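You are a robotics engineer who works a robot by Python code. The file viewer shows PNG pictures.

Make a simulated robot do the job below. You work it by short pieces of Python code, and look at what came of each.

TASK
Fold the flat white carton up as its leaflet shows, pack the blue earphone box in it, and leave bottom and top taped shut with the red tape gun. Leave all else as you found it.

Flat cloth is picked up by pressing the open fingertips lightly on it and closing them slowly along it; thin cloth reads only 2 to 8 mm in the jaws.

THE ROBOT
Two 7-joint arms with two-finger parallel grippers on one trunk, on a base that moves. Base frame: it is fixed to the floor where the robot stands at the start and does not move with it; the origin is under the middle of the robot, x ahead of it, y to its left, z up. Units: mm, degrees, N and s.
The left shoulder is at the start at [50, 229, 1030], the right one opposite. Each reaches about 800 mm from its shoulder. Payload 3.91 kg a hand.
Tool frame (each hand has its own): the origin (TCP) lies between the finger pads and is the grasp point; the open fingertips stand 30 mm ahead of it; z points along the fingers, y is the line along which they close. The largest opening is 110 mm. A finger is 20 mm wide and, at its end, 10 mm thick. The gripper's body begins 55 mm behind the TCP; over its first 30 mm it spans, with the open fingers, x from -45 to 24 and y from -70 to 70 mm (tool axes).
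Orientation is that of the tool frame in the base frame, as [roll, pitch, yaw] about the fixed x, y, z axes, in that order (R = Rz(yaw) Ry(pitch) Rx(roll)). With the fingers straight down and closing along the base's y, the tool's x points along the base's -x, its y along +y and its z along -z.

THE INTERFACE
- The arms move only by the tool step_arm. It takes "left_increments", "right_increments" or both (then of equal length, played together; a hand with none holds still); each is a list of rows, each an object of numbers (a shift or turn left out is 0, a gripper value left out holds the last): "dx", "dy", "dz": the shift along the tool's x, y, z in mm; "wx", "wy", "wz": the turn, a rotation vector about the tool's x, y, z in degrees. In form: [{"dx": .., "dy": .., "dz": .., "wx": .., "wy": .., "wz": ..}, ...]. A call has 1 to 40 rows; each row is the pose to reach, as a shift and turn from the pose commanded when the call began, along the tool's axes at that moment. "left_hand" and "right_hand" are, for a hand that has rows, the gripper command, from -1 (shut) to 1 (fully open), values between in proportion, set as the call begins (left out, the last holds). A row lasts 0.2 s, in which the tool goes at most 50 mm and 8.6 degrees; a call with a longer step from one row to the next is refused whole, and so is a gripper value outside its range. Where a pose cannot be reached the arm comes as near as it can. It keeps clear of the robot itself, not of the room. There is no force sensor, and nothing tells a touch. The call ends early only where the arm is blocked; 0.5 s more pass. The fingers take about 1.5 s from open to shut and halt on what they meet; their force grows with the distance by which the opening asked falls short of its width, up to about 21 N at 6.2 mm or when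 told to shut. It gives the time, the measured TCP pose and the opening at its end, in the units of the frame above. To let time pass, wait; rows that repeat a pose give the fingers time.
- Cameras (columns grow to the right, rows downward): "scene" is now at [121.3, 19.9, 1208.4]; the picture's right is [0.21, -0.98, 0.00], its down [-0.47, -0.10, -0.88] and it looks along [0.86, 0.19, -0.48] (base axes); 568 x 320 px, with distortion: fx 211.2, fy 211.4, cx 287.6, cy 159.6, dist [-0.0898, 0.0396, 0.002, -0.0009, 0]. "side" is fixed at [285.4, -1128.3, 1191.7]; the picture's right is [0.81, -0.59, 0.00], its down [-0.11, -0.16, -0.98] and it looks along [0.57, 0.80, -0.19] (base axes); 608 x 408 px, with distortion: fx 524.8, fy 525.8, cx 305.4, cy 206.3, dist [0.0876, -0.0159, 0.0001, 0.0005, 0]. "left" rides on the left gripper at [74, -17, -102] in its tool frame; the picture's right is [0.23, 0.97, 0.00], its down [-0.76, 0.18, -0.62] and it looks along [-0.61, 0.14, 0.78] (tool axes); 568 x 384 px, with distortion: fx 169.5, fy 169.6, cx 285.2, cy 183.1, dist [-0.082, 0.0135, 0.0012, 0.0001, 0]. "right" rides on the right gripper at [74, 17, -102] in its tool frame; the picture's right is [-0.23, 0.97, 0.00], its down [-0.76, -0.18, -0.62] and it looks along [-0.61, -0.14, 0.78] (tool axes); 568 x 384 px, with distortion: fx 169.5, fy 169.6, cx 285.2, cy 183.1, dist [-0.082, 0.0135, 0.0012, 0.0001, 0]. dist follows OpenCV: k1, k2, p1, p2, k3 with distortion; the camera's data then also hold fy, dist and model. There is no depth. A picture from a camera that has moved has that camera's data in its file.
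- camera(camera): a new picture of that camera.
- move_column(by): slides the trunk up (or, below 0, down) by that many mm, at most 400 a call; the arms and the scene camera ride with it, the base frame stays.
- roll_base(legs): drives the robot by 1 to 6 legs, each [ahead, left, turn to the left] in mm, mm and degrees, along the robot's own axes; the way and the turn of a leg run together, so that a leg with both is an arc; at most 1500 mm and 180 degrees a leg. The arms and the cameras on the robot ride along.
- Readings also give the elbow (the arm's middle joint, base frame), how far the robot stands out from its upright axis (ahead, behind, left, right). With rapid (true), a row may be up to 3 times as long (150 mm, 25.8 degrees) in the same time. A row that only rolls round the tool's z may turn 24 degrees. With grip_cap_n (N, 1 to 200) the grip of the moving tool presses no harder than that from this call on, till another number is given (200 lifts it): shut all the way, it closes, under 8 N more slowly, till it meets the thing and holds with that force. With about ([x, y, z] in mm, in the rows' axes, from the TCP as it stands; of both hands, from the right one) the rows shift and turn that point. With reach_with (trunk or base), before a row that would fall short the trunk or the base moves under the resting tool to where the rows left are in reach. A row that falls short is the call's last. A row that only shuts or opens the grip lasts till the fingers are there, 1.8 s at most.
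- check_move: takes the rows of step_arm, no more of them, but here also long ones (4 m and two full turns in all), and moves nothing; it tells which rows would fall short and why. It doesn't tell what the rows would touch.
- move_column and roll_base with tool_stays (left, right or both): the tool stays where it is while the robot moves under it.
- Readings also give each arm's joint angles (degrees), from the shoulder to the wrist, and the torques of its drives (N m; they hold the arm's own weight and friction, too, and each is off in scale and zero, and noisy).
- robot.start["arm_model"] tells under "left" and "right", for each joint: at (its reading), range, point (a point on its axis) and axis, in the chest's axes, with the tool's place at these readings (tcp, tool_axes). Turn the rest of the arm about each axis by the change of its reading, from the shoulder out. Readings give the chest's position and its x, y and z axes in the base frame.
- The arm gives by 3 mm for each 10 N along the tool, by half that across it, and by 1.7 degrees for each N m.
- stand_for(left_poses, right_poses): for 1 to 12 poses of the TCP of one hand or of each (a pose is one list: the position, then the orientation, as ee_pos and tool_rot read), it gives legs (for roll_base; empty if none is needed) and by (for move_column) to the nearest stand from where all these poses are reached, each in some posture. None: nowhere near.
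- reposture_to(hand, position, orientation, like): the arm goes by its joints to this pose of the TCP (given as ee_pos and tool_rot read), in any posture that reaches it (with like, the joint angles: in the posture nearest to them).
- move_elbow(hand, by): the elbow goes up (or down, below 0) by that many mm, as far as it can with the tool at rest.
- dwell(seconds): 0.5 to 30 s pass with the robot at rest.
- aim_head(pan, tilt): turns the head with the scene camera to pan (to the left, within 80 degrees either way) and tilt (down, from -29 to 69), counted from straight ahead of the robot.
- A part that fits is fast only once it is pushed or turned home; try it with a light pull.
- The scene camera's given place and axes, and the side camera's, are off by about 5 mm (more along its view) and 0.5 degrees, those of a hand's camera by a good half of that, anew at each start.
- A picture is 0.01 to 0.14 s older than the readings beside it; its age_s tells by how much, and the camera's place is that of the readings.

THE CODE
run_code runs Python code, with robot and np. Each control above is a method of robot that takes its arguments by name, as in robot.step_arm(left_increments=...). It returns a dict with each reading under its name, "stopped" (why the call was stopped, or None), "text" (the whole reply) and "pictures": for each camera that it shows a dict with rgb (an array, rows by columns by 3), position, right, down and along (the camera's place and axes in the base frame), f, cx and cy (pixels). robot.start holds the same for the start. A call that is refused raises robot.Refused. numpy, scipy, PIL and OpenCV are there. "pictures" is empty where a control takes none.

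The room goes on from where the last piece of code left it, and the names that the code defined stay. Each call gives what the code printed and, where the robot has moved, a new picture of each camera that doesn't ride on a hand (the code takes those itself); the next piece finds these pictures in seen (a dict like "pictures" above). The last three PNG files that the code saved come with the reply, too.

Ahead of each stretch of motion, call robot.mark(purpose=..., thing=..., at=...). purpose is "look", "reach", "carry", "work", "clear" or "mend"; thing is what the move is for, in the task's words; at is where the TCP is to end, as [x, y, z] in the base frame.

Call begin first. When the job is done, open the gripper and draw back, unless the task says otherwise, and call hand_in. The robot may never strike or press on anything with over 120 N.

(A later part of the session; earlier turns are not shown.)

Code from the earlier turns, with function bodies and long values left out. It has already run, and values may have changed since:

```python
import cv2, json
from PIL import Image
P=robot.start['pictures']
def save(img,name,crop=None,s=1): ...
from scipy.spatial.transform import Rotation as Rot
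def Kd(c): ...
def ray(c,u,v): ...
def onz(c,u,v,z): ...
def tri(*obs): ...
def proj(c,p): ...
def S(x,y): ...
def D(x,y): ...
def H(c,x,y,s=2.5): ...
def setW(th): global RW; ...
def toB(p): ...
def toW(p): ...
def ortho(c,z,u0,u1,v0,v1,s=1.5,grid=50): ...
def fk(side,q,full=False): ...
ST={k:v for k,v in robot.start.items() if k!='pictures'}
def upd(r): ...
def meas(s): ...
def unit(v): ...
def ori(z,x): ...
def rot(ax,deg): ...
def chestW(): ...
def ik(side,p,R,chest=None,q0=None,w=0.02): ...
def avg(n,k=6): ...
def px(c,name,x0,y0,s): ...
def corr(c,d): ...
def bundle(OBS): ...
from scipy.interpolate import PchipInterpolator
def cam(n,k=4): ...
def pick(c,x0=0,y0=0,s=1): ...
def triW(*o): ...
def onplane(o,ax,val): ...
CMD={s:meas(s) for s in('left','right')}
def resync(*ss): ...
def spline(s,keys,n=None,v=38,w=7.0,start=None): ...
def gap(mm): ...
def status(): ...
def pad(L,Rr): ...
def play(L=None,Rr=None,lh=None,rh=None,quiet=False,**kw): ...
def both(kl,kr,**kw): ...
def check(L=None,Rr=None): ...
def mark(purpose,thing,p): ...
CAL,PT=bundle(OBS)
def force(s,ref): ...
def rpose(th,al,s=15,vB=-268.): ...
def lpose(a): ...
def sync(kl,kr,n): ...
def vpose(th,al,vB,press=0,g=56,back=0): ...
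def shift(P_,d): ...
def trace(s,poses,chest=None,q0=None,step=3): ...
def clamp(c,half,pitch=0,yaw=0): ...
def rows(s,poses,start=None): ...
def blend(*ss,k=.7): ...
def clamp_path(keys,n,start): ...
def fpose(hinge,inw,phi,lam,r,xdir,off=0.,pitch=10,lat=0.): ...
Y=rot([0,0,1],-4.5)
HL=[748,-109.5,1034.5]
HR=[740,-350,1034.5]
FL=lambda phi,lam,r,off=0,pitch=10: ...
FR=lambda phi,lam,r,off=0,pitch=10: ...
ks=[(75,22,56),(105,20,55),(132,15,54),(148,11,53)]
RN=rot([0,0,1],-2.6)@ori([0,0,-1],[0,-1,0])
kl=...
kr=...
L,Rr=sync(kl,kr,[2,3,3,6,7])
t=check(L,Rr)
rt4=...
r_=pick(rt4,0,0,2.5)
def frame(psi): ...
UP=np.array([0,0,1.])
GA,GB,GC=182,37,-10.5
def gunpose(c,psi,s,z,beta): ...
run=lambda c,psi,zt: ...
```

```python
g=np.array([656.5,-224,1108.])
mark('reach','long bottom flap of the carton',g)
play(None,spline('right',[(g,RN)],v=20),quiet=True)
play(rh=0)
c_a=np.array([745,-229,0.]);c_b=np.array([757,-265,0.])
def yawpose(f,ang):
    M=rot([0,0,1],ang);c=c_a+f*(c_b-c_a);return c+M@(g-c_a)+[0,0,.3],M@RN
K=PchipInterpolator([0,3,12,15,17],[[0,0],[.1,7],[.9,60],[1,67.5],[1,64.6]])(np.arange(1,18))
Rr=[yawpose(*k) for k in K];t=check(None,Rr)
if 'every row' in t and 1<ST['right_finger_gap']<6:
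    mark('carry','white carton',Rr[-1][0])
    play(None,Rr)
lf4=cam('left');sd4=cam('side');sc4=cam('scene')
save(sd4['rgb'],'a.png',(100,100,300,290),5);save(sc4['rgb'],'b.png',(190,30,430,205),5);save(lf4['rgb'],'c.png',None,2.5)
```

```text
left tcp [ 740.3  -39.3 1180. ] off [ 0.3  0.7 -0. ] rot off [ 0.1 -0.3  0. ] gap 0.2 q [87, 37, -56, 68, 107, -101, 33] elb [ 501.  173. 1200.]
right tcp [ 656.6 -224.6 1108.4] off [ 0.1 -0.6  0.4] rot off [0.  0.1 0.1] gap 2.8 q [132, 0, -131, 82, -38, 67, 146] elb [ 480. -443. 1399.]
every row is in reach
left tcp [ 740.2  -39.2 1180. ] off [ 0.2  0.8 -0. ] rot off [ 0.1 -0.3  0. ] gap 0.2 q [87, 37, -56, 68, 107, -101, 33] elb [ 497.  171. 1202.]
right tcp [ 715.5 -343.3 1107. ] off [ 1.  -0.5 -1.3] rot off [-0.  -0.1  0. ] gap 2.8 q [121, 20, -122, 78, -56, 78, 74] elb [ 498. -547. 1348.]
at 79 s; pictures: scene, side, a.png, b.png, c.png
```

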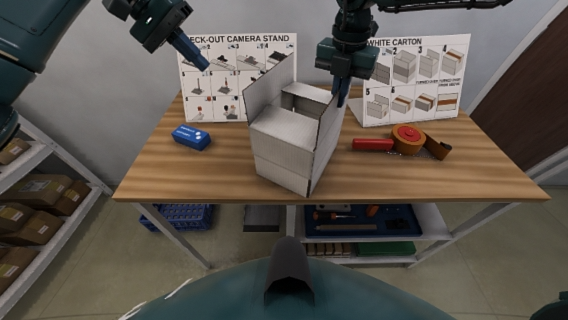

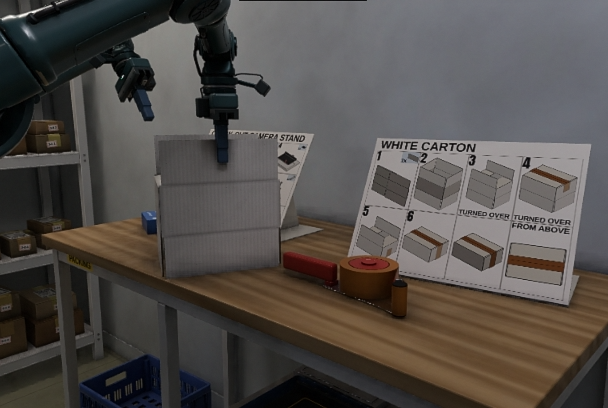

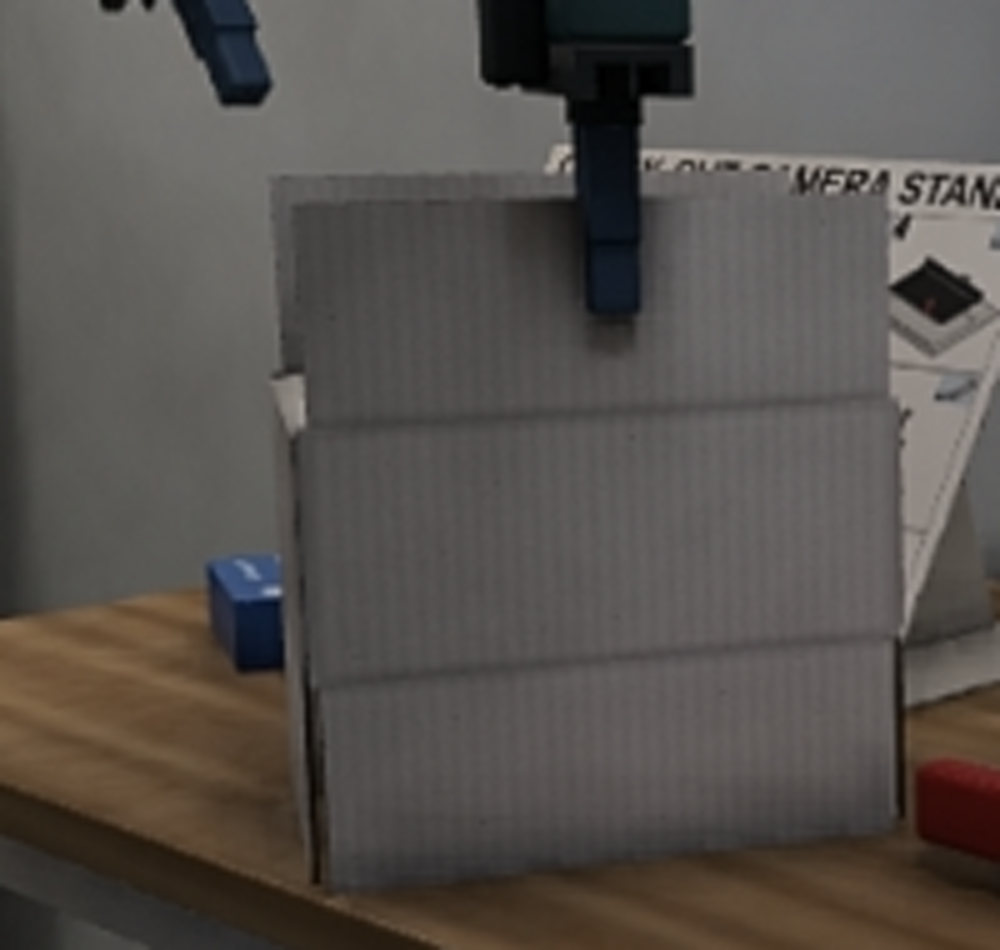

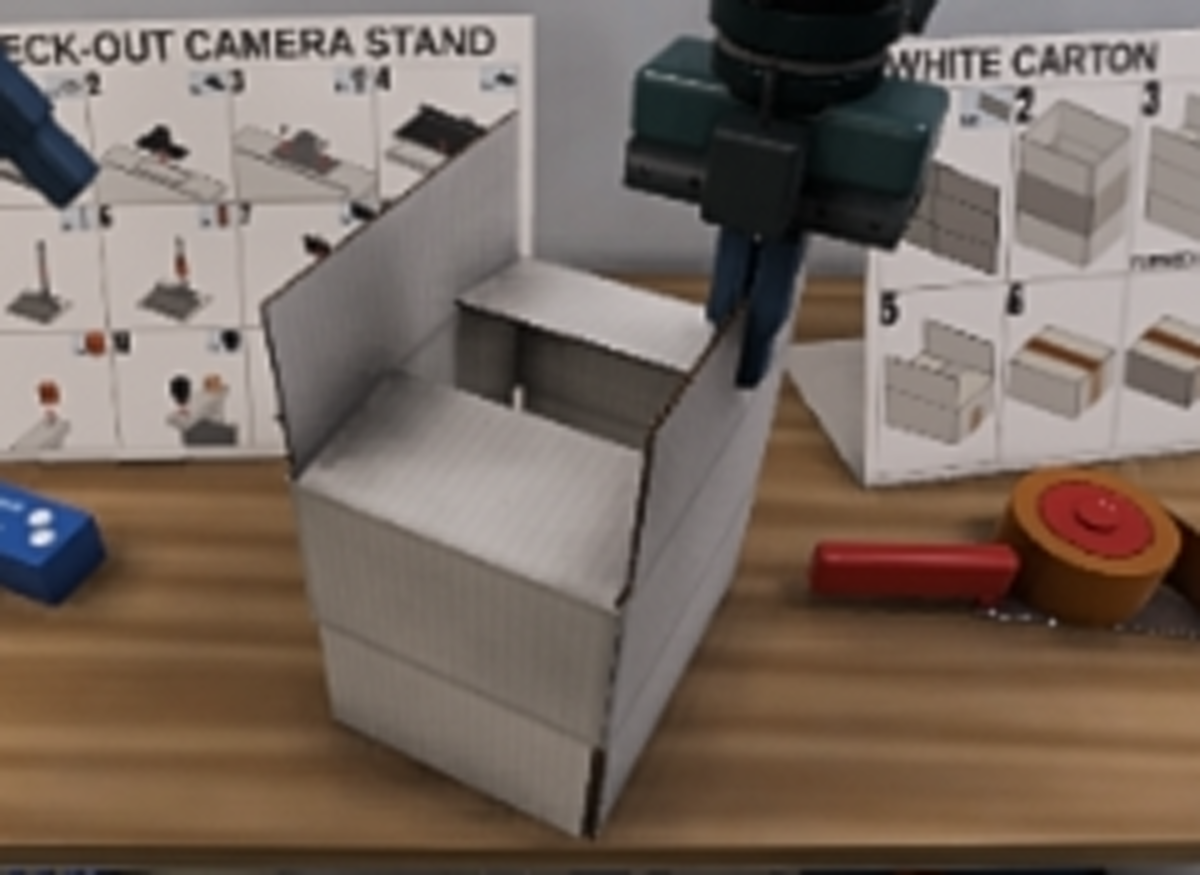

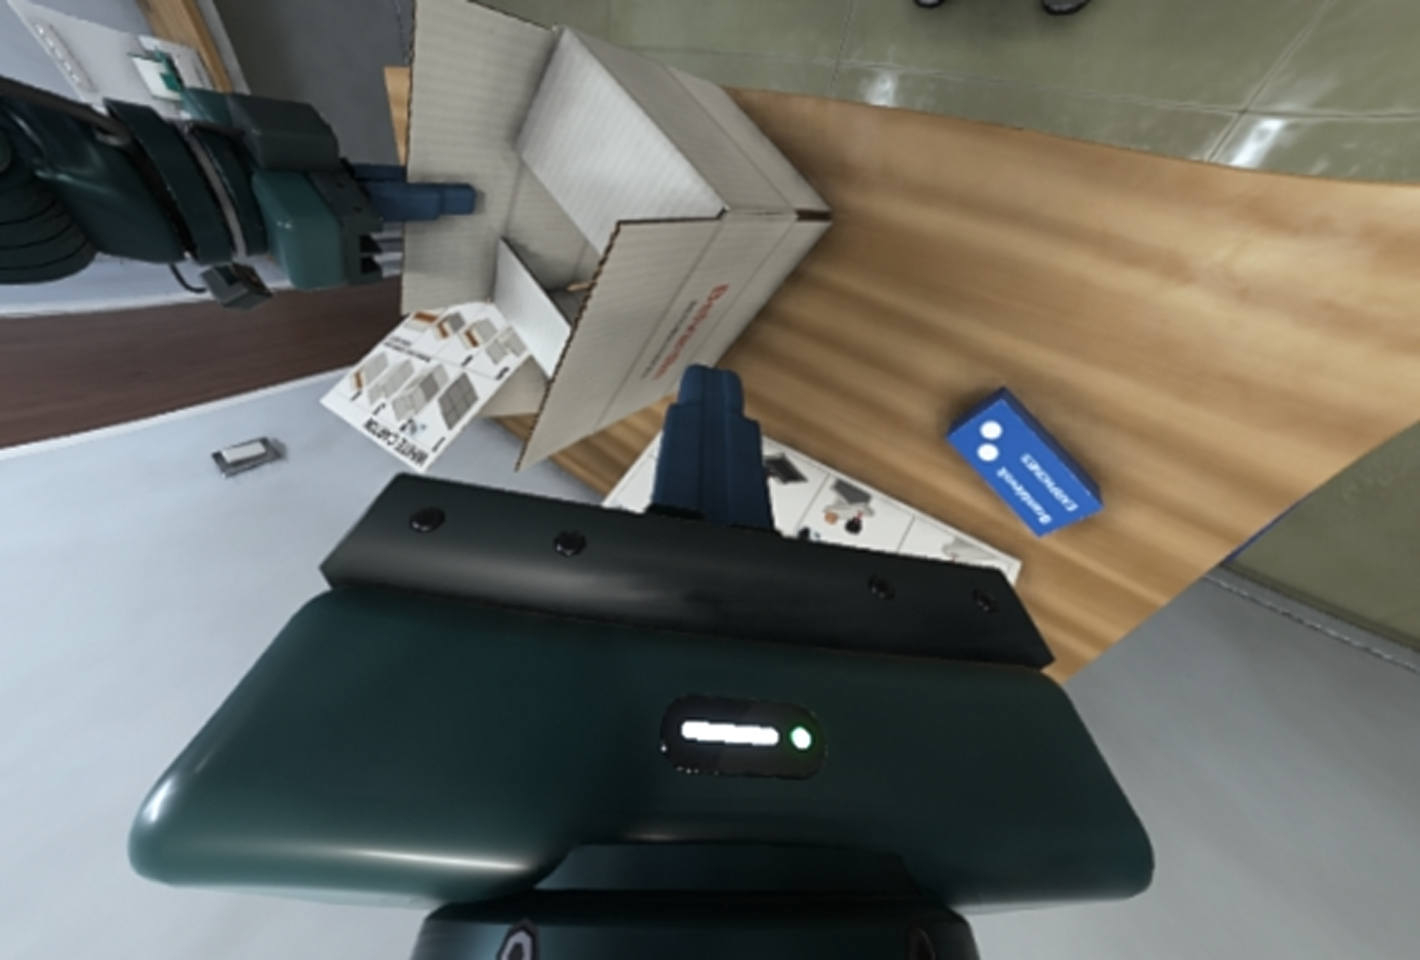

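```python
l=pick(lf4,0,0,2.5);d_=pick(sd4,100,100,5);s_=pick(sc4,190,30,5)
pts={'L top near':(s_(265,302),l(618,222),d_(271,176)),'L top far':(s_(515,112),l(518,468)),
'R top near':(s_(652,436),d_(291,204)),'R top far':(l(402,313),d_(887,192)),
'NL corner':(s_(294,480),l(724,212),d_(271,374)),'NR corner':(s_(619,607),l(558,28),d_(298,432)),'FR corner':(l(490,303),d_(897,397)),
'NL bottom':(s_(334,717),l(831,217)),'NR bottom':(s_(590,838),d_(322,888))}
Q={}
for k,o in pts.items(): Q[k],e=triW(*o);print(k,Q[k],e)
for a,b in(('L top near','L top far'),('R top near','R top far'),('NR corner','FR corner'),('NR corner','NL corner'),('R top near','L top near'),('R top far','L top far')):
    x=Q[b]-Q[a];print(a,b,np.linalg.norm(x).round(1),np.degrees(np.arctan2(x[1],x[0])).round(1))
print(np.mean([Q[k] for k in('L top near','L top far','R top near','R top far')],0))
```

```text
L top near [ 698.2 -136.1 1123.4] [1.0, 1.5, 1.3]
L top far [ 904.  -244.8 1120.5] [0.2, 0.2]
R top near [ 607.2 -287.9 1122.2] [0.8, 0.8]
R top far [ 817.3 -397.2 1122.1] [0.4, 0.4]
NL corner [ 691.8 -137.1 1035.4] [2.6, 2.9, 2.2]
NR corner [ 607.4 -284.7 1035.5] [2.2, 2.5, 0.5]
FR corner [ 822.5 -396.9 1037.2] [1.2, 1.2]
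NL bottom [ 693.6 -137.6  849.7] [2.0, 2.0]
NR bottom [ 606.1 -284.4  852.3] [0.0, 0.0]
L top near L top far 232.8 -27.8
R top near R top far 236.8 -27.5
NR corner FR corner 242.6 -27.5
NR corner NL corner 170.0 60.2
R top near L top near 177.0 59.1
R top far L top far 175.3 60.4
[ 756.675 -266.5   1122.05 ]
at 79 s; pictures: none, as the robot has not moved
```

```python
BC=np.array([756.5,-266.5,0.]);PSI=27.6;dd,hh=frame(PSI);ZH=1037.
def tippose(hinge,inw,phi,r,R,off=0.,along=0.):
    inw=unit(inw);ph=np.radians(phi)
    f=inw*np.sin(ph)+UP*np.cos(ph);n=-inw*np.cos(ph)+UP*np.sin(ph)
    cs=[R@np.array([sx*8,sy*6,-4.]) for sx in(-1,1) for sy in(-1,1)]
    m=min(c@n for c in cs)-4
    T=np.array(hinge,float)+f*r+n*(2.5+off-m)+dd*along
    return T-30*R[:,2],R
def Rleft(pitch=42,lam=0):
    p,l_=np.radians([pitch,lam]);return ori((-UP*np.cos(l_)-hh*np.sin(l_))*np.cos(p)-dd*np.sin(p),dd)
def Rright(pitch=30,lam=45):
    p,l_=np.radians([pitch,lam]);return ori((-UP*np.cos(l_)+hh*np.sin(l_))*np.cos(p)+dd*np.sin(p),-dd)
GL=lambda phi,r,lam,off=0:tippose(BC+85.5*hh+UP*ZH,-hh,phi,r,Rleft(42,lam),off)
GR=lambda phi,r,off=0,pitch=28,lam=45:tippose(BC-85.5*hh+UP*ZH,hh,phi,r,Rright(pitch,lam),off)
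p,R=CMD['right']
kl=[([742,-70,1165],Rleft(20,28)),GL(0,95,20,40),GL(0,62,15,14)]
kr=[(p+[0,0,58],R),(p+[0,0,52]-42*hh,Rright(14,24)),GR(0,62,14)]
L,Rr=sync(kl,kr,[4,5,5])
ks=[(0,62,15,62),(25,62,12,62),(50,62,8,62),(70,65,3,58),(86,69,0,54)]
L2=[GL(k[0],k[1],k[2]) for k in ks];R2=[GR(k[0],k[3]) for k in ks]
t=check(L+L2,Rr+R2)
if 'every row' in t:
    mark('reach','long bottom flaps of the carton',Rr[-1][0])
    play(rh=24,quiet=True)
    play(L[:5],Rr[:5],quiet=True)
    play(L[5:],Rr[5:],rh=0)
    sc4=cam('scene');save(sc4['rgb'],'b.png',(170,20,430,205),5)
```

```text
every row is in reach
left tcp [ 793.7 -151.9 1119.8] off [ 0.3  0.6 -0.7] rot off [-0.  -0.4 -0. ] gap 0.2 q [79, 33, -64, 89, 73, -65, 31] elb [ 508.  154. 1159.]
right tcp [ 709.1 -387.8 1116.7] off [-0.1 -0.3 -1. ] rot off [ 0.  -0.1 -0. ] gap 0.0 q [102, 46, -104, 77, -30, 72, 36] elb [ 465. -667. 1249.]
at 83 s; pictures: scene, side, b.png
```

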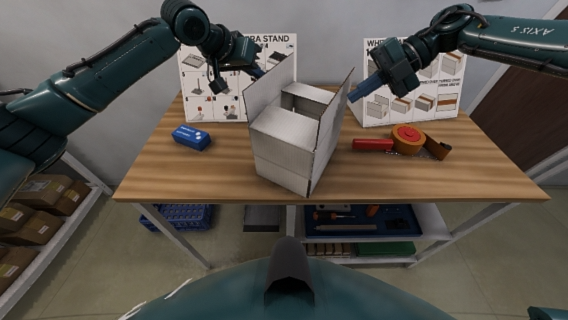

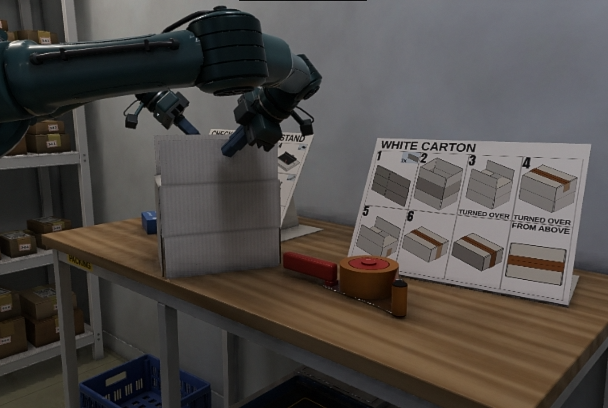

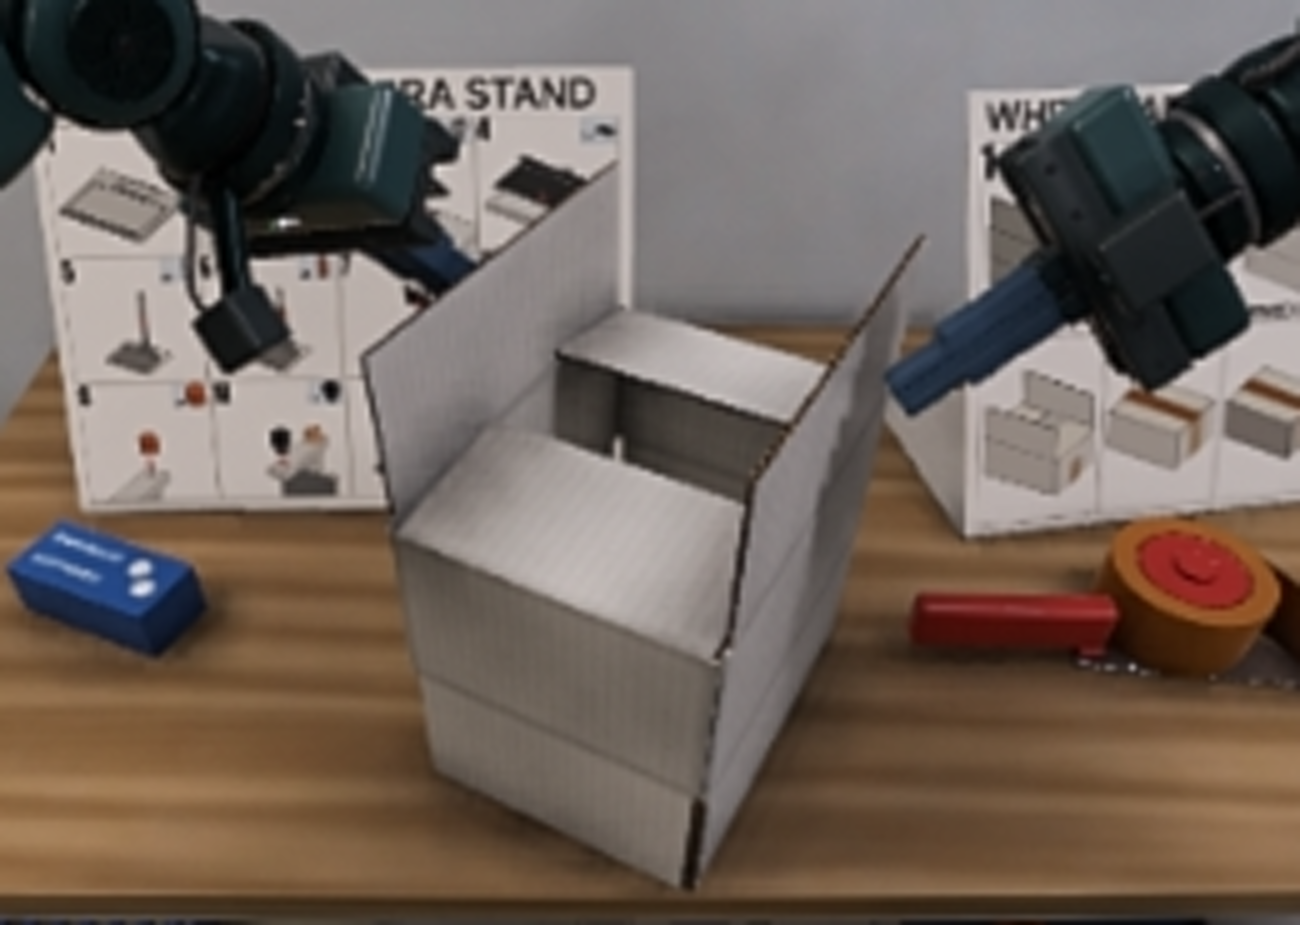

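```python
blend()
L,Rr=sync(L2,R2,[2,4,4,3,4])
mark('work','long bottom flaps of the carton',Rr[-1][0])
play(L[:10],Rr[:10])
off=max(np.linalg.norm(meas(s)[0]-CMD[s][0]) for s in('left','right'))
if off<6: play(L[10:],Rr[10:])
sc4=cam('scene');save(sc4['rgb'],'b.png',(170,20,430,205),5);lf4=cam('left');save(lf4['rgb'],'c.png',None,2.5)
```

```text
STOPPED stopped in row 10 (right hand): the arm was blocked; the commanded pose is now the measured one
left tcp [ 780.4 -180.5 1120.6] off [0. 0. 0.] rot off [0. 0. 0.] gap 0.2 q [82, 28, -69, 94, 60, -72, 42] elb [ 524.  129. 1172.]
right tcp [ 735.8 -353.4 1114.3] off [0. 0. 0.] rot off [0. 0. 0.] gap 0.0 q [101, 37, -103, 68, -30, 73, 37] elb [ 495. -629. 1250.]
Traceback (most recent call last):
  File "code47", line 5, in <module>
    play(L[:10],Rr[:10])
    ~~~~^^^^^^^^^^^^^^^^
  File "code9", line 55, in play
    print('STOPPED',r['stopped']);resync(*[s for s,x in(('left',L),('right',Rr)) if x]);status();raise RuntimeError('stopped')
                                                                                                 ^^^^^^^^^^^^^^^^^^^^^^^^^^^^^
RuntimeError: stopped
at 86 s; pictures: scene, side
```

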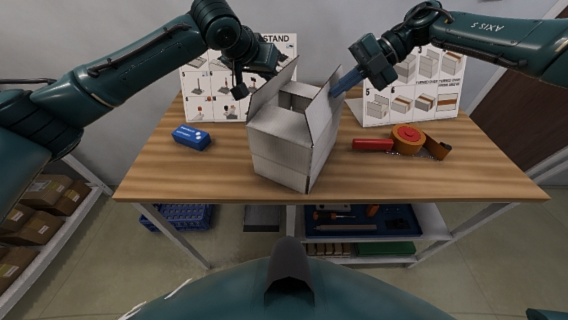

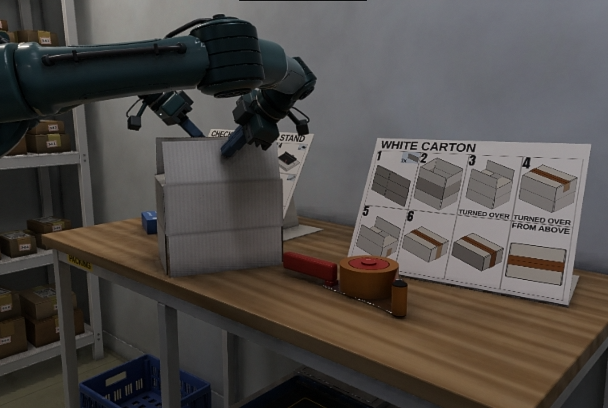

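```python
sc4=cam('scene');sd4=cam('side');lf4=cam('left');rt4=cam('right')
save(sc4['rgb'],'a.png',(225,45,365,205),7);save(sd4['rgb'],'b.png',(130,110,310,290),6);save(lf4['rgb'],'c.png',None,2.5)
print(ST['left_joint torques'],ST['right_joint torques'])
```

```text
[9.96, -5.59, 4.34, 4.26, 1.71, 1.07, 0.03] [12.45, -4.06, 6.86, 0.41, 1.19, -0.58, 0.09]
at 86 s; pictures: a.png, b.png, c.png
```

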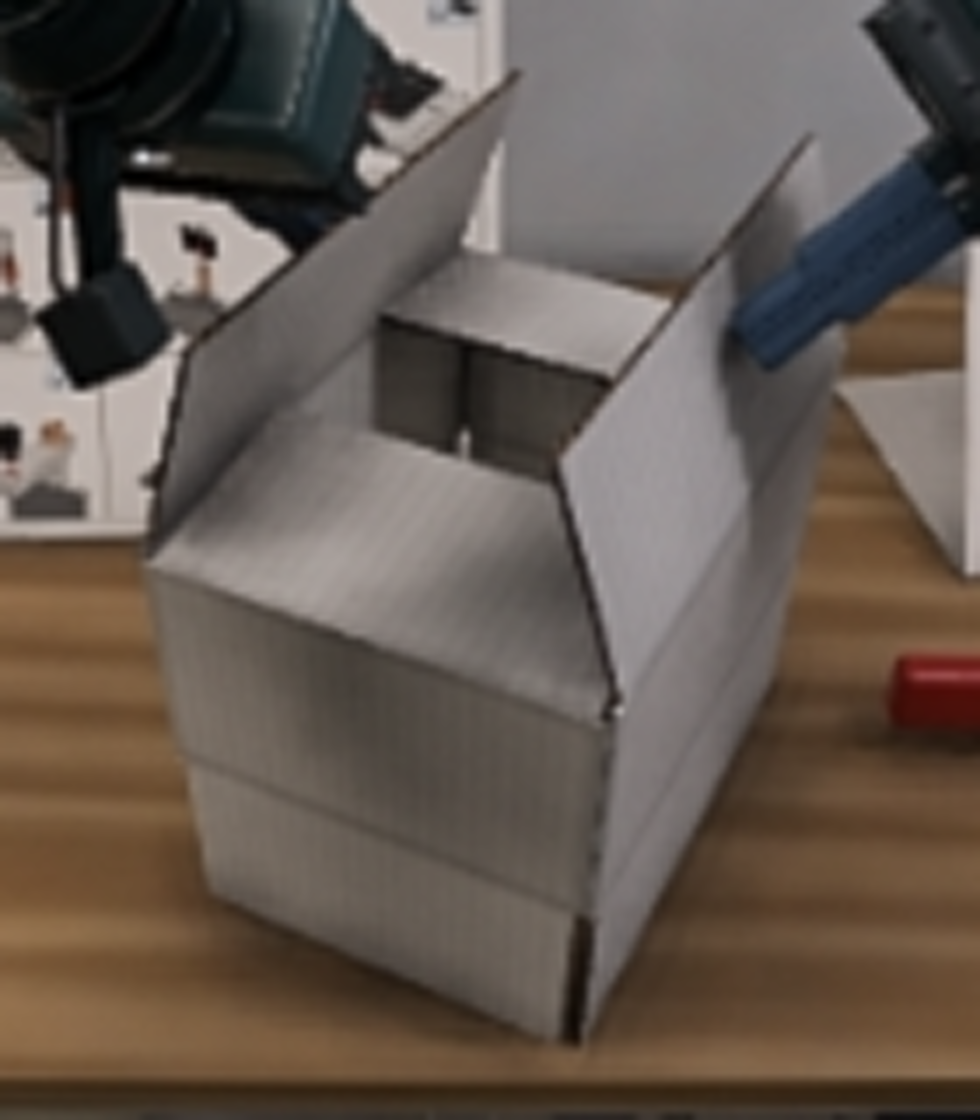

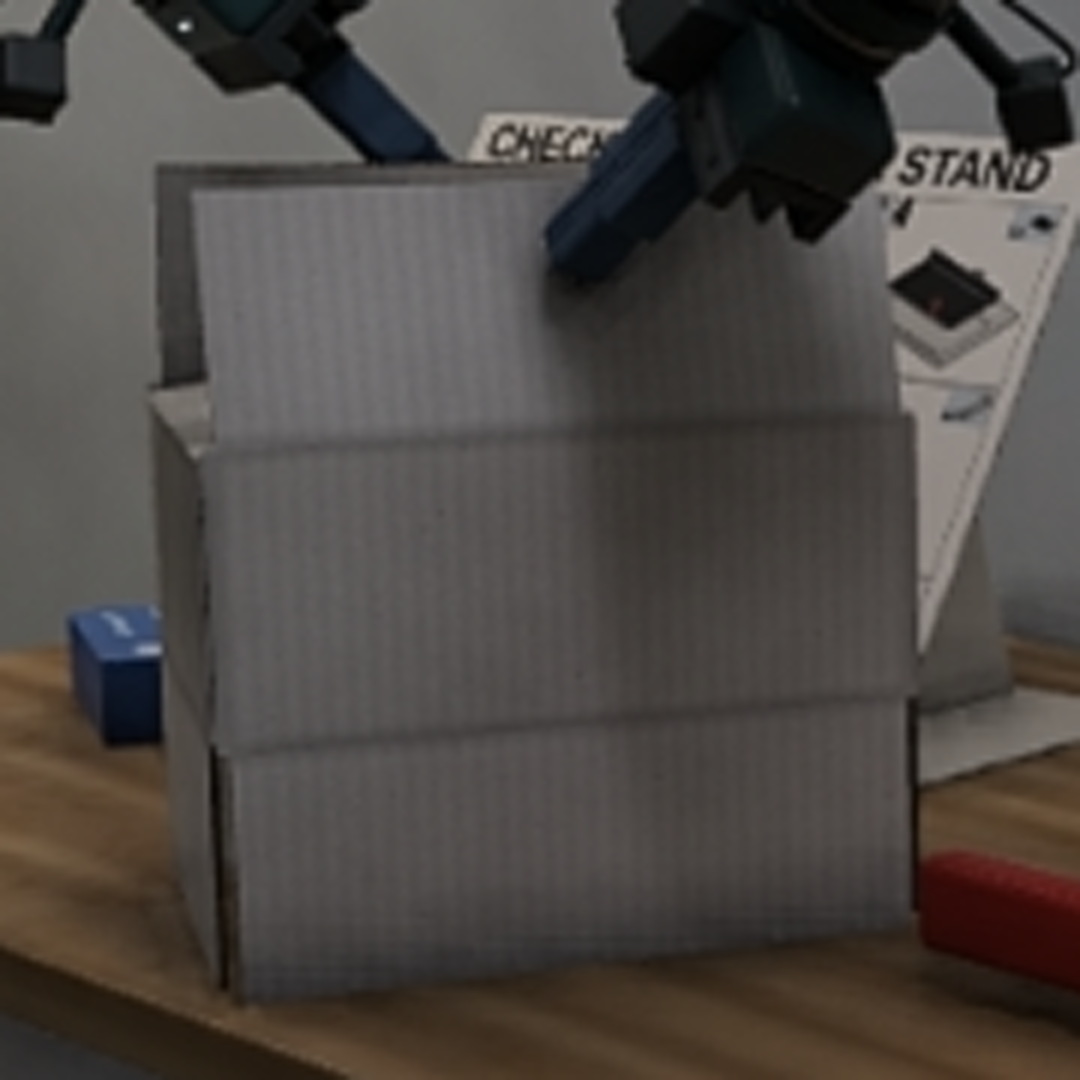

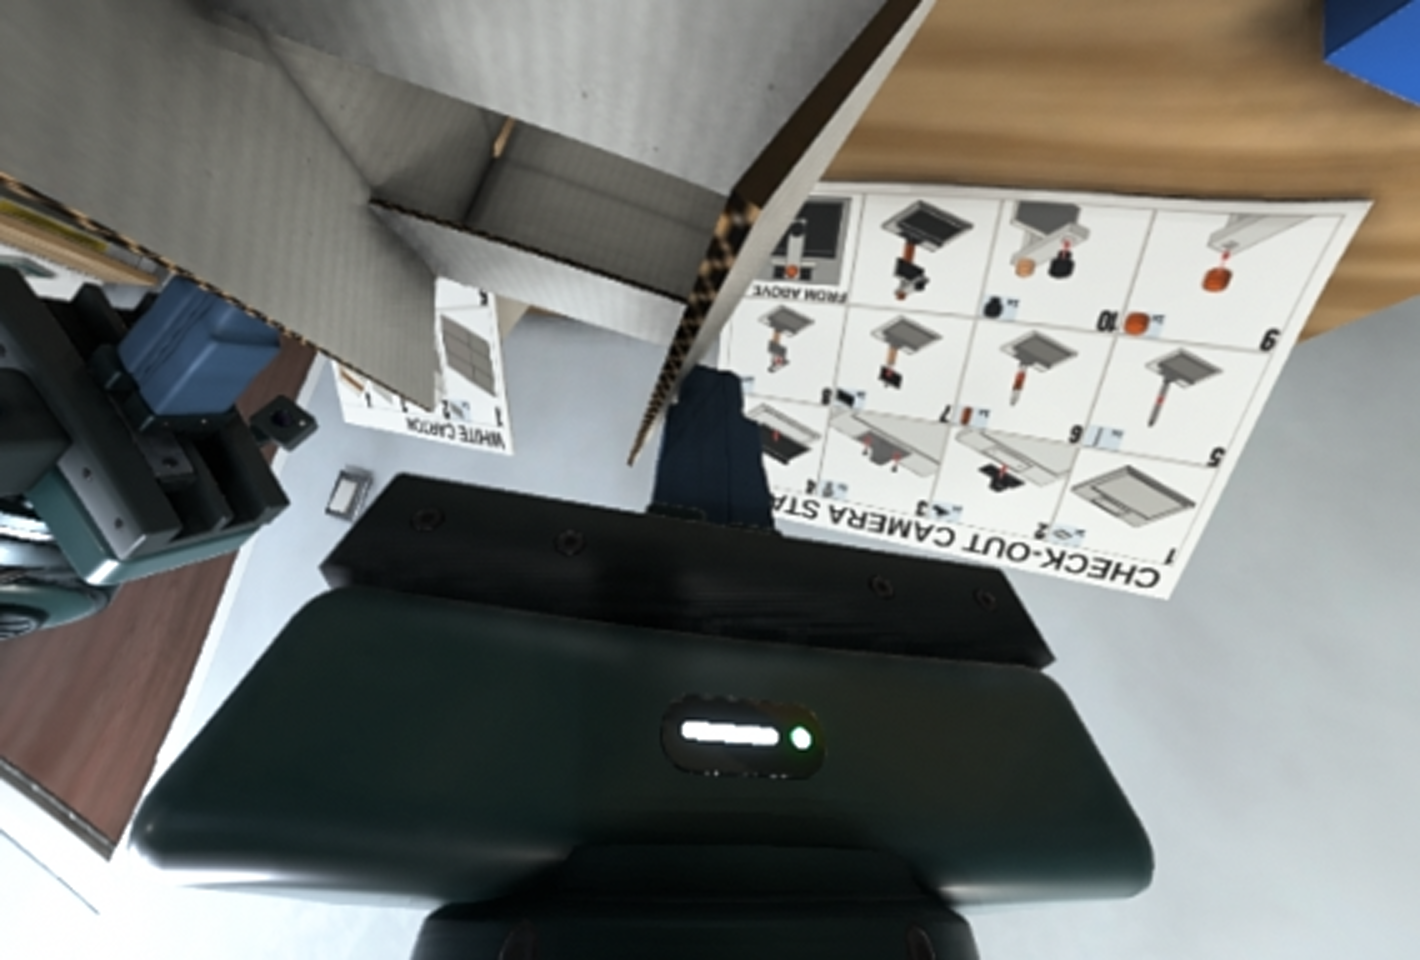

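```python
def handcam(side,p,R):
    c=dict(P[side]);sg=-1 if side=='left' else 1
    p0=np.array(robot.start[side+'_ee_pos']);R0_=Rot.from_euler('xyz',robot.start[side+'_tool_rot'],degrees=True).as_matrix()
    Rb=RW@R
    c['position']=toB(p)+Rb@R0_.T@(P[side]['position']-p0)
    for k in('right','down','along'):c[k]=Rb@R0_.T@P[side][k]
    return corr(c,CAL[side])
c=pick(handcam('left',[751.3,-134.4,1019.1],FL(160,7,52)[1]),0,0,2)
t_,h_=onplane(c(292,362),0,825),onplane(c(115,418),0,823);print(t_,h_,np.linalg.norm(t_-h_),np.degrees(np.arctan2(t_[1]-h_[1],t_[2]-h_[2])))
c=pick(handcam('left',[750.3,-143.9,1031.3],fpose([745,-107.5,1037],[0,-1,0],140,18,54,[-1,0,0])[1]),0,0,2)
t_,h_=onplane(c(371,353),0,826),onplane(c(219,351),0,823);print(t_,h_,np.linalg.norm(t_-h_),np.degrees(np.arctan2(t_[1]-h_[1],t_[2]-h_[2])))
l=pick(lf4,0,0,2.5);d_=pick(sd4,130,110,6);s_=pick(sc4,225,45,7)
pts={'L top near':(s_(190,352),l(735,200),d_(157,166)),'L top far':(s_(519,70),l(630,464)),
'R top near':(s_(558,460),d_(192,190)),'R top far':(l(434,408),s_(810,135)),
'NL corner':(s_(148,564),d_(148,392)),'NR corner':(s_(605,722),d_(203,458)),'FR corner':(l(436,277),d_(914,413)),
'NL bottom':(s_(210,893),d_(175,905)),'NR bottom':(s_(574,1044),d_(230,998))}
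for k,o in pts.items(): Q[k],e=triW(*o);print(k,Q[k],e)
```

```text
[ 825.  -323.1  956.3] [ 823.  -354.6 1034.6] 84.42239039496567 158.08513367280827
[ 826.  -289.3  979.8] [ 823.  -352.4 1035.8] 84.41925135891691 131.58842011800965
L top near [ 688.5 -156.  1119. ] [1.8, 1.3, 0.6]
L top far [ 894.8 -261.2 1118. ] [0.4, 0.4]
R top near [ 632.6 -261.6 1118.2] [0.7, 0.7]
R top far [ 842.  -367.2 1116.2] [0.5, 0.5]
NL corner [ 693.5 -131.2 1034.1] [1.2, 1.2]
NR corner [ 618.3 -280.  1033.2] [1.0, 1.0]
FR corner [ 832.6 -394.8 1036.4] [0.3, 0.3]
NL bottom [ 700.  -126.8  837.2] [4.4, 4.4]
NR bottom [ 617.  -282.2  851.9] [0.5, 0.5]
at 86 s; pictures: none, as the robot has not moved
```

```python
pl,Rl=CMD['left'];pr,Rr_=CMD['right']
kl=[(pl+28*hh+[0,0,4],Rl),(pl+25*hh+35*dd+[0,0,52],Rleft(30,8))]
kr=[(pr-32*hh+[0,0,4],Rr_),(pr-20*hh-30*dd+[0,0,58],Rright(18,32))]
mark('mend','long bottom flaps of the carton',kr[-1][0])
play(*sync(kl,kr,[3,4]))
sc4=cam('scene');sd4=cam('side');lf4=cam('left');rt4=cam('right')
save(sc4['rgb'],'a.png',(225,45,365,205),7);save(sd4['rgb'],'b.png',(130,110,310,290),6);save(lf4['rgb'],'c.png',None,2.5)
```

```text
left tcp [ 758.4 -146.3 1168.1] off [-2.5 -4.2 -4.5] rot off [-0.8  0.3 -0.9] gap 0.2 q [88, 29, -64, 86, 80, -85, 29] elb [ 521.  135. 1205.]
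right tcp [ 752.8 -382.3 1169.9] off [-0.4  2.7 -2.4] rot off [-0.   0.  -0.1] gap 0.0 q [112, 35, -107, 65, -39, 80, 48] elb [ 488. -617. 1296.]
at 88 s; pictures: scene, side, a.png, b.png, c.png
```

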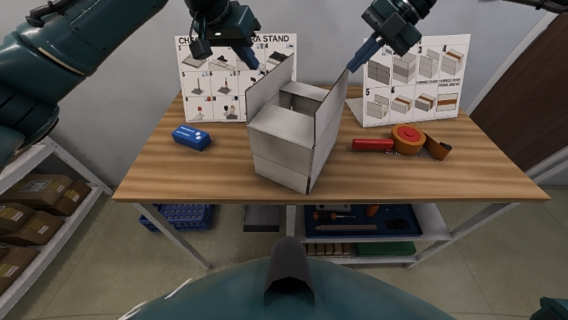

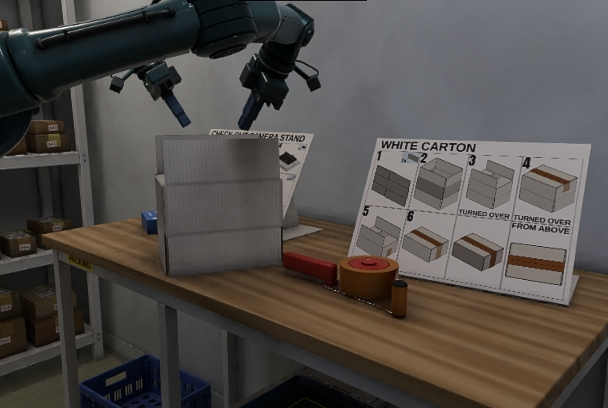

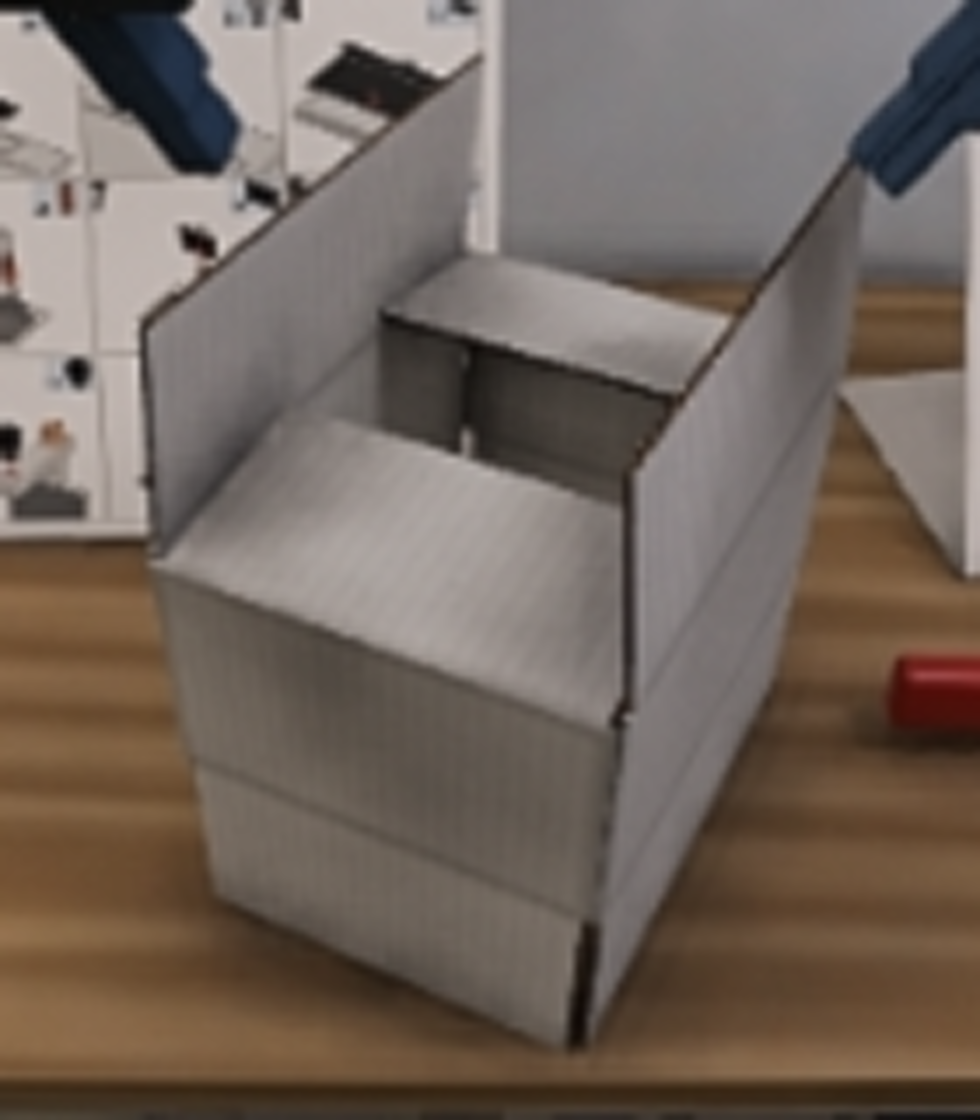

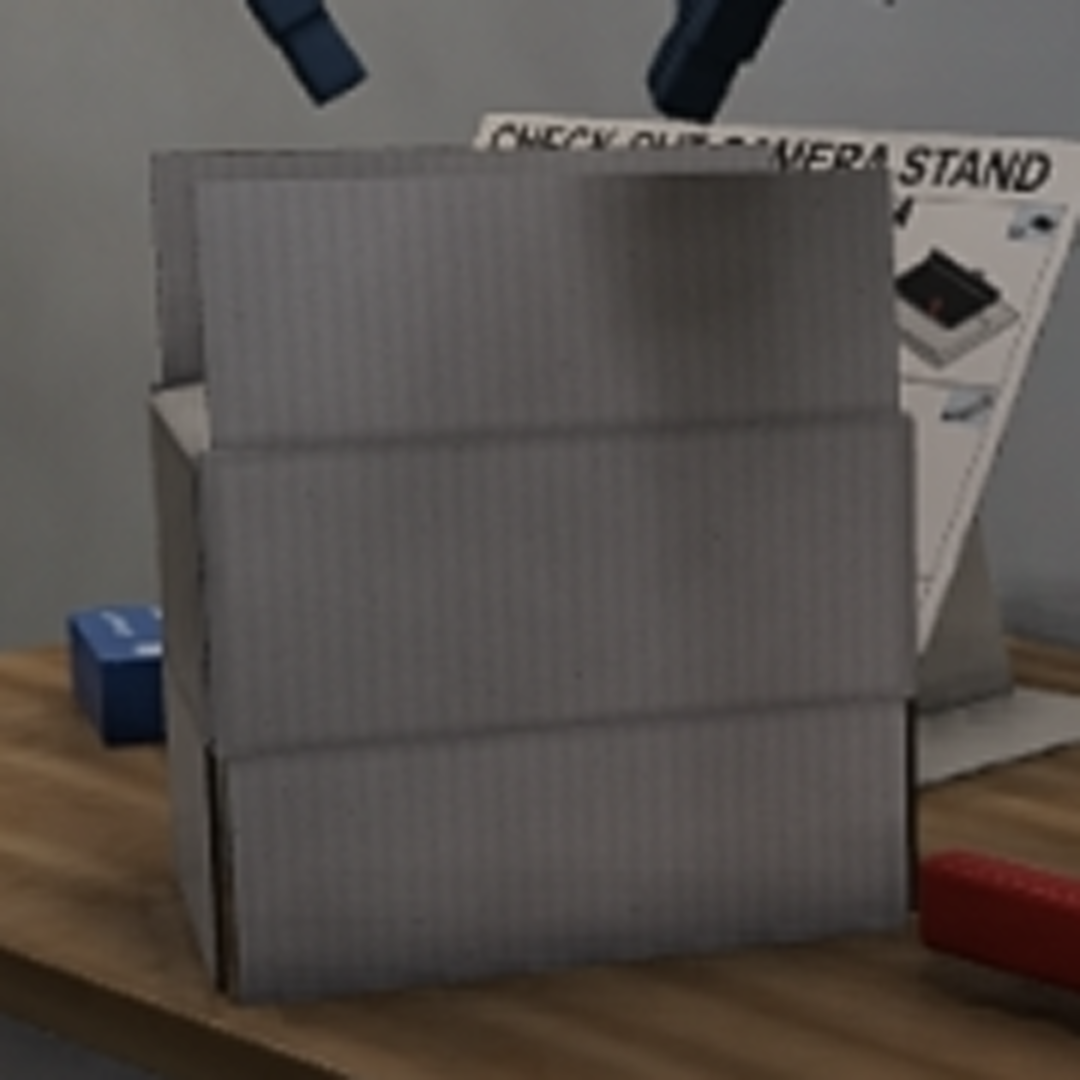

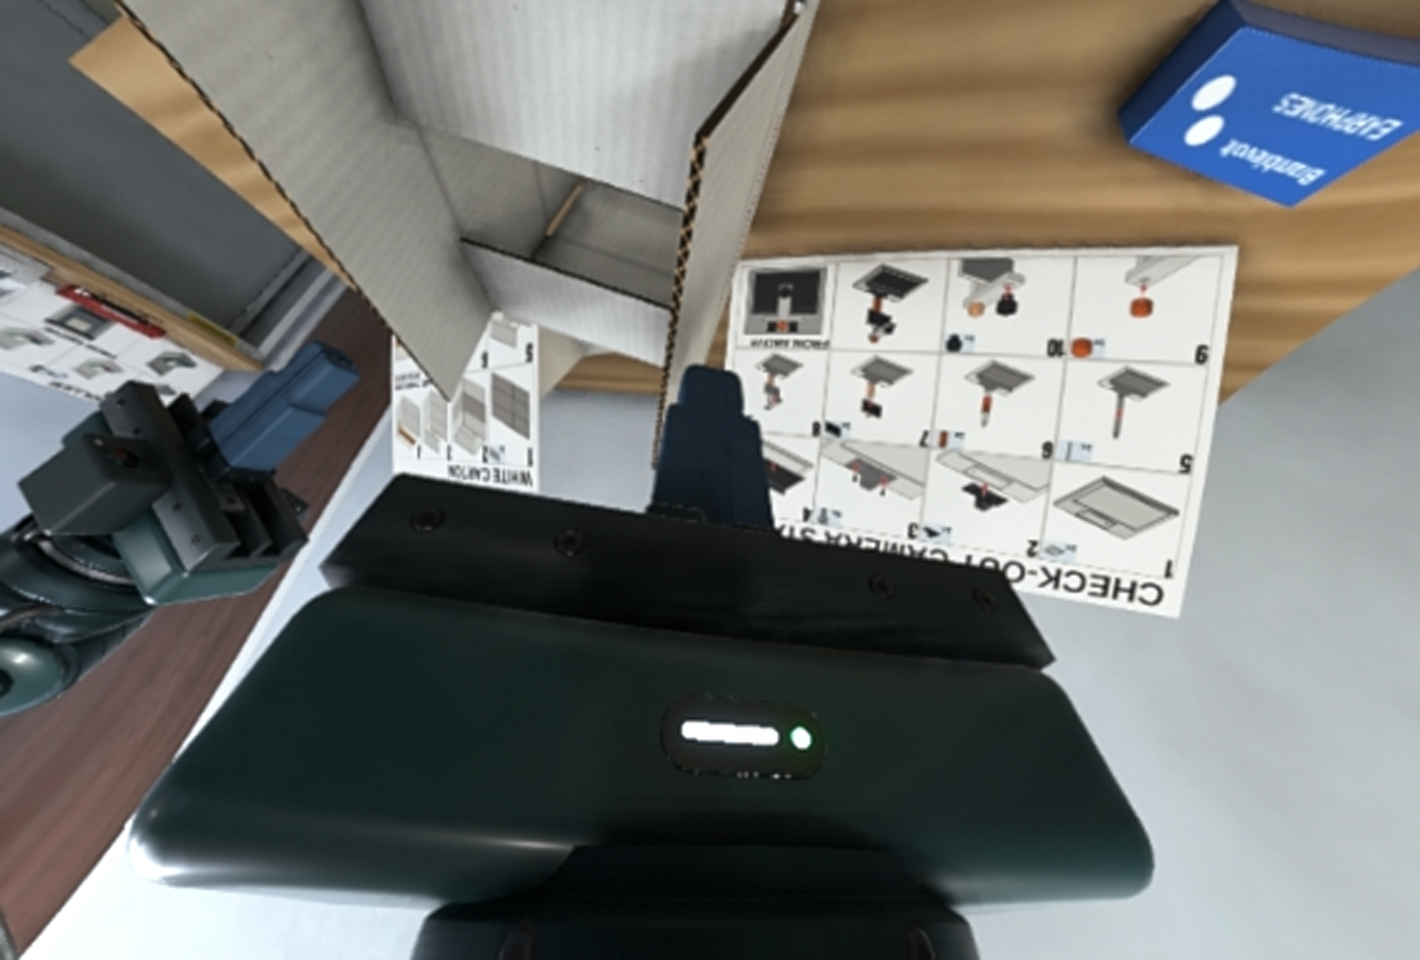

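```python
blend(k=.9)
l=pick(lf4,0,0,2.5);d_=pick(sd4,130,110,6);s_=pick(sc4,225,45,7)
pts={'L top near':(s_(145,328),l(700,137),d_(150,154)),'L top far':(s_(481,55),l(654,468)),
'R top near':(s_(629,476),d_(195,180)),'R top far':(l(446,399),d_(891,169)),
'NL corner':(s_(150,566),d_(148,392)),'NR corner':(s_(616,727),d_(203,458)),'FR corner':(l(497,312),d_(912,413)),
'far flap tip L':(s_(382,313),l(672,309))}
for k,o in pts.items(): Q[k],e=triW(*o);print(k,Q[k],e)
for a,b in(('L top near','L top far'),('R top near','R top far'),('NR corner','FR corner'),('NR corner','NL corner'),('R top near','L top near'),('R top far','L top far')):
    x=Q[b]-Q[a];print(a,b,np.linalg.norm(x).round(1),np.degrees(np.arctan2(x[1],x[0])).round(1))
print(np.mean([Q[k] for k in('L top near','L top far','R top near','R top far')],0))
```

```text
L top near [ 696.2 -141.5 1122.2] [1.5, 1.3, 1.2]
L top far [ 904.9 -246.9 1120.1] [0.4, 0.4]
R top near [ 621.6 -279.7 1122.2] [1.3, 1.3]
R top far [ 830.7 -386.8 1120.8] [0.4, 0.4]
NL corner [ 692.8 -132.3 1034.2] [1.3, 1.3]
NR corner [ 616.  -283.3 1033.8] [1.0, 1.0]
FR corner [ 832.7 -392.9 1035.1] [0.9, 0.9]
far flap tip L [ 803.7 -209.4 1065.2] [2.0, 2.0]
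L top near L top far 233.8 -26.8
R top near R top far 234.9 -27.1
NR corner FR corner 242.8 -26.8
NR corner NL corner 169.4 63.0
R top near L top near 157.0 61.6
R top far L top far 158.4 62.1
[ 763.35  -263.725 1121.325]
at 88 s; pictures: none, as the robot has not moved
```

```python
BC=np.array([763,-263.5,0.]);PSI=27.0;dd,hh=frame(PSI)
def pinch(side,s,ztip,pitch=10,lat=0):
    sg=1 if side=='left' else -1;xd=-hh*sg
    p=np.radians(pitch);R=ori(-UP*np.cos(p)+xd*np.sin(p),xd)
    return BC+dd*s*sg+xd*lat+UP*ztip-30*R[:,2],R
for s in('left','right'):
    trace(s,[pinch(s,99.5,1140),pinch(s,99.5,1060),pinch(s,99.5,986),pinch(s,120.3,986)],chest=(254,-228,1200),step=1)
robot.mark(purpose='mend',thing='short bottom flaps of the carton',at=toB(pinch('right',99.5,1060)[0]).round(1).tolist())
r=upd(robot.roll_base(legs=[[65,0,0]]));print(r['stopped'],chestW()[0]);resync();status()
kl=[(pinch('left',99.5,1140)[0]+[0,14,6],rot([0,0,1],-22)@pinch('left',99.5,1140)[1]),pinch('left',99.5,1125),pinch('left',99.5,1065)]
kr=[(pinch('right',99.5,1140)[0]+[0,-14,6],rot([0,0,1],-22)@pinch('right',99.5,1140)[1]),pinch('right',99.5,1125),pinch('right',99.5,1065)]
L,Rr=sync(kl,kr,[10,4,4]);t=check(L+[pinch('left',120,986)],Rr+[pinch('right',120,986)])
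```

```text
left 0 [ 677. -214. 1170.] [111.  21. -88.  91. 117. -91. 136.] 0.0 0.0 [ 582.   91. 1305.]
left 1 [ 677. -214. 1090.] [104.  22. -94.  96. 110. -83. 137.] 0.0 0.0 [ 590.   99. 1270.]
left 2 [ 677. -214. 1016.] [ 96.  22. -96.  98. 101. -78. 137.] 0.0 0.0 [ 597.  100. 1226.]
left 3 [ 658. -204. 1016.] [ 96.  25. -96. 104. 101. -77. 140.] 0.0 0.0 [ 592.  114. 1227.]
left 3 [ 658. -204. 1016.] [ 96.  25. -96. 104. 101. -77. 140.] 0.0 0.0 [ 592.  114. 1227.]
right 0 [ 849. -313. 1170.] [110.  14. -99.  53. -68.  90. -24.] 0.0 0.0 [ 592. -512. 1303.]
right 1 [ 849. -313. 1090.] [102.  17. -97.  60. -75.  83. -21.] 0.0 0.0 [ 600. -530. 1259.]
right 2 [ 849. -313. 1016.] [ 93.  18. -96.  62. -82.  78. -20.] 0.0 0.0 [ 604. -536. 1215.]
right 3 [ 868. -323. 1016.] [ 93.  16. -95.  55. -81.  79. -25.] 0.0 0.0 [ 607. -525. 1212.]
right 3 [ 868. -323. 1016.] [ 93.  16. -95.  55. -81.  79. -25.] 0.0 0.0 [ 607. -525. 1212.]
None [ 254.96959636 -228.0312806  1203.6       ]
left tcp [ 823.8 -146.1 1168.7] off [0. 0. 0.] rot off [0. 0. 0.] gap 0.2 q [88, 29, -64, 86, 80, -85, 29] elb [ 588.  136. 1205.]
right tcp [ 818.3 -381.7 1169.5] off [0. 0. 0.] rot off [0. 0. 0.] gap 0.0 q [112, 35, -107, 65, -39, 79, 48] elb [ 551. -620. 1295.]
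every row is in reach
at 89 s; pictures: scene, side
```

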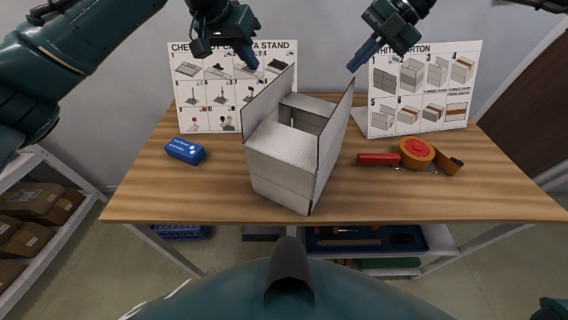

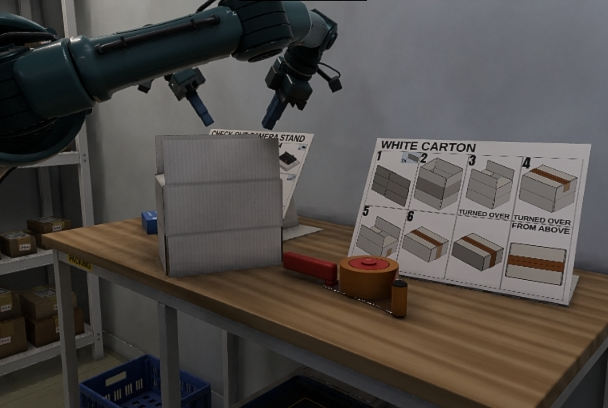

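```python
play(L,Rr,lh=56,rh=56)
def boxwire(c,ztop,zbot,Lh=123.3,Wh=88.2):
    im=c['rgb'].copy();return [[BC+dd*a*Lh+hh*b*Wh+UP*z for a,b in((1,1),(1,-1),(-1,-1),(-1,1))] for z in(ztop,zbot)]
def overlay(c,lines,name,crop=None,s=2.5):
    x0,y0,x1,y1=crop or(0,0,c['rgb'].shape[1],c['rgb'].shape[0])
    im=cv2.resize(c['rgb'][y0:y1,x0:x1],None,fx=s,fy=s,interpolation=cv2.INTER_CUBIC).copy()
    for a,b in lines:
        pts=toB(np.linspace(a,b,25));q=pts-c['position'];ok=(q@c['along'])/np.linalg.norm(q,axis=1)>.4
        uv=((proj(c,pts)-[x0,y0]+.5)*s-.5)
        for u_,o in zip(uv,ok):
            if o: cv2.circle(im,tuple(u_.round().astype(int)),1,(0,255,0),-1)
    Image.fromarray(im).save(name);return im
def rect(z,Lh=123.3,Wh=88.2):
    q=[BC+dd*a*Lh+hh*b*Wh+UP*z for a,b in((1,1),(1,-1),(-1,-1),(-1,1))];return [(q[i],q[(i+1)%4]) for i in range(4)]
lf4=cam('left');rt4=cam('right')
overlay(lf4,rect(1034),'a.png',(100,0,480,260),3);overlay(rt4,rect(1034),'b.png',(100,0,480,260),3);
```

```text
left tcp [ 676.1 -214.3 1094.6] off [-0.6 -0.6  0.1] rot off [-0.   0.1  0.1] gap 55.4 q [96, 22, -83, 97, 104, -91, 139] elb [ 599.   99. 1236.]
right tcp [ 849.5 -314.6 1094.3] off [ 0.2 -1.3 -0.2] rot off [ 0.1 -0.  -0.1] gap 56.6 q [107, 16, -108, 61, -66, 78, -22] elb [ 596. -527. 1287.]
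at 93 s; pictures: scene, side, a.png, b.png
```

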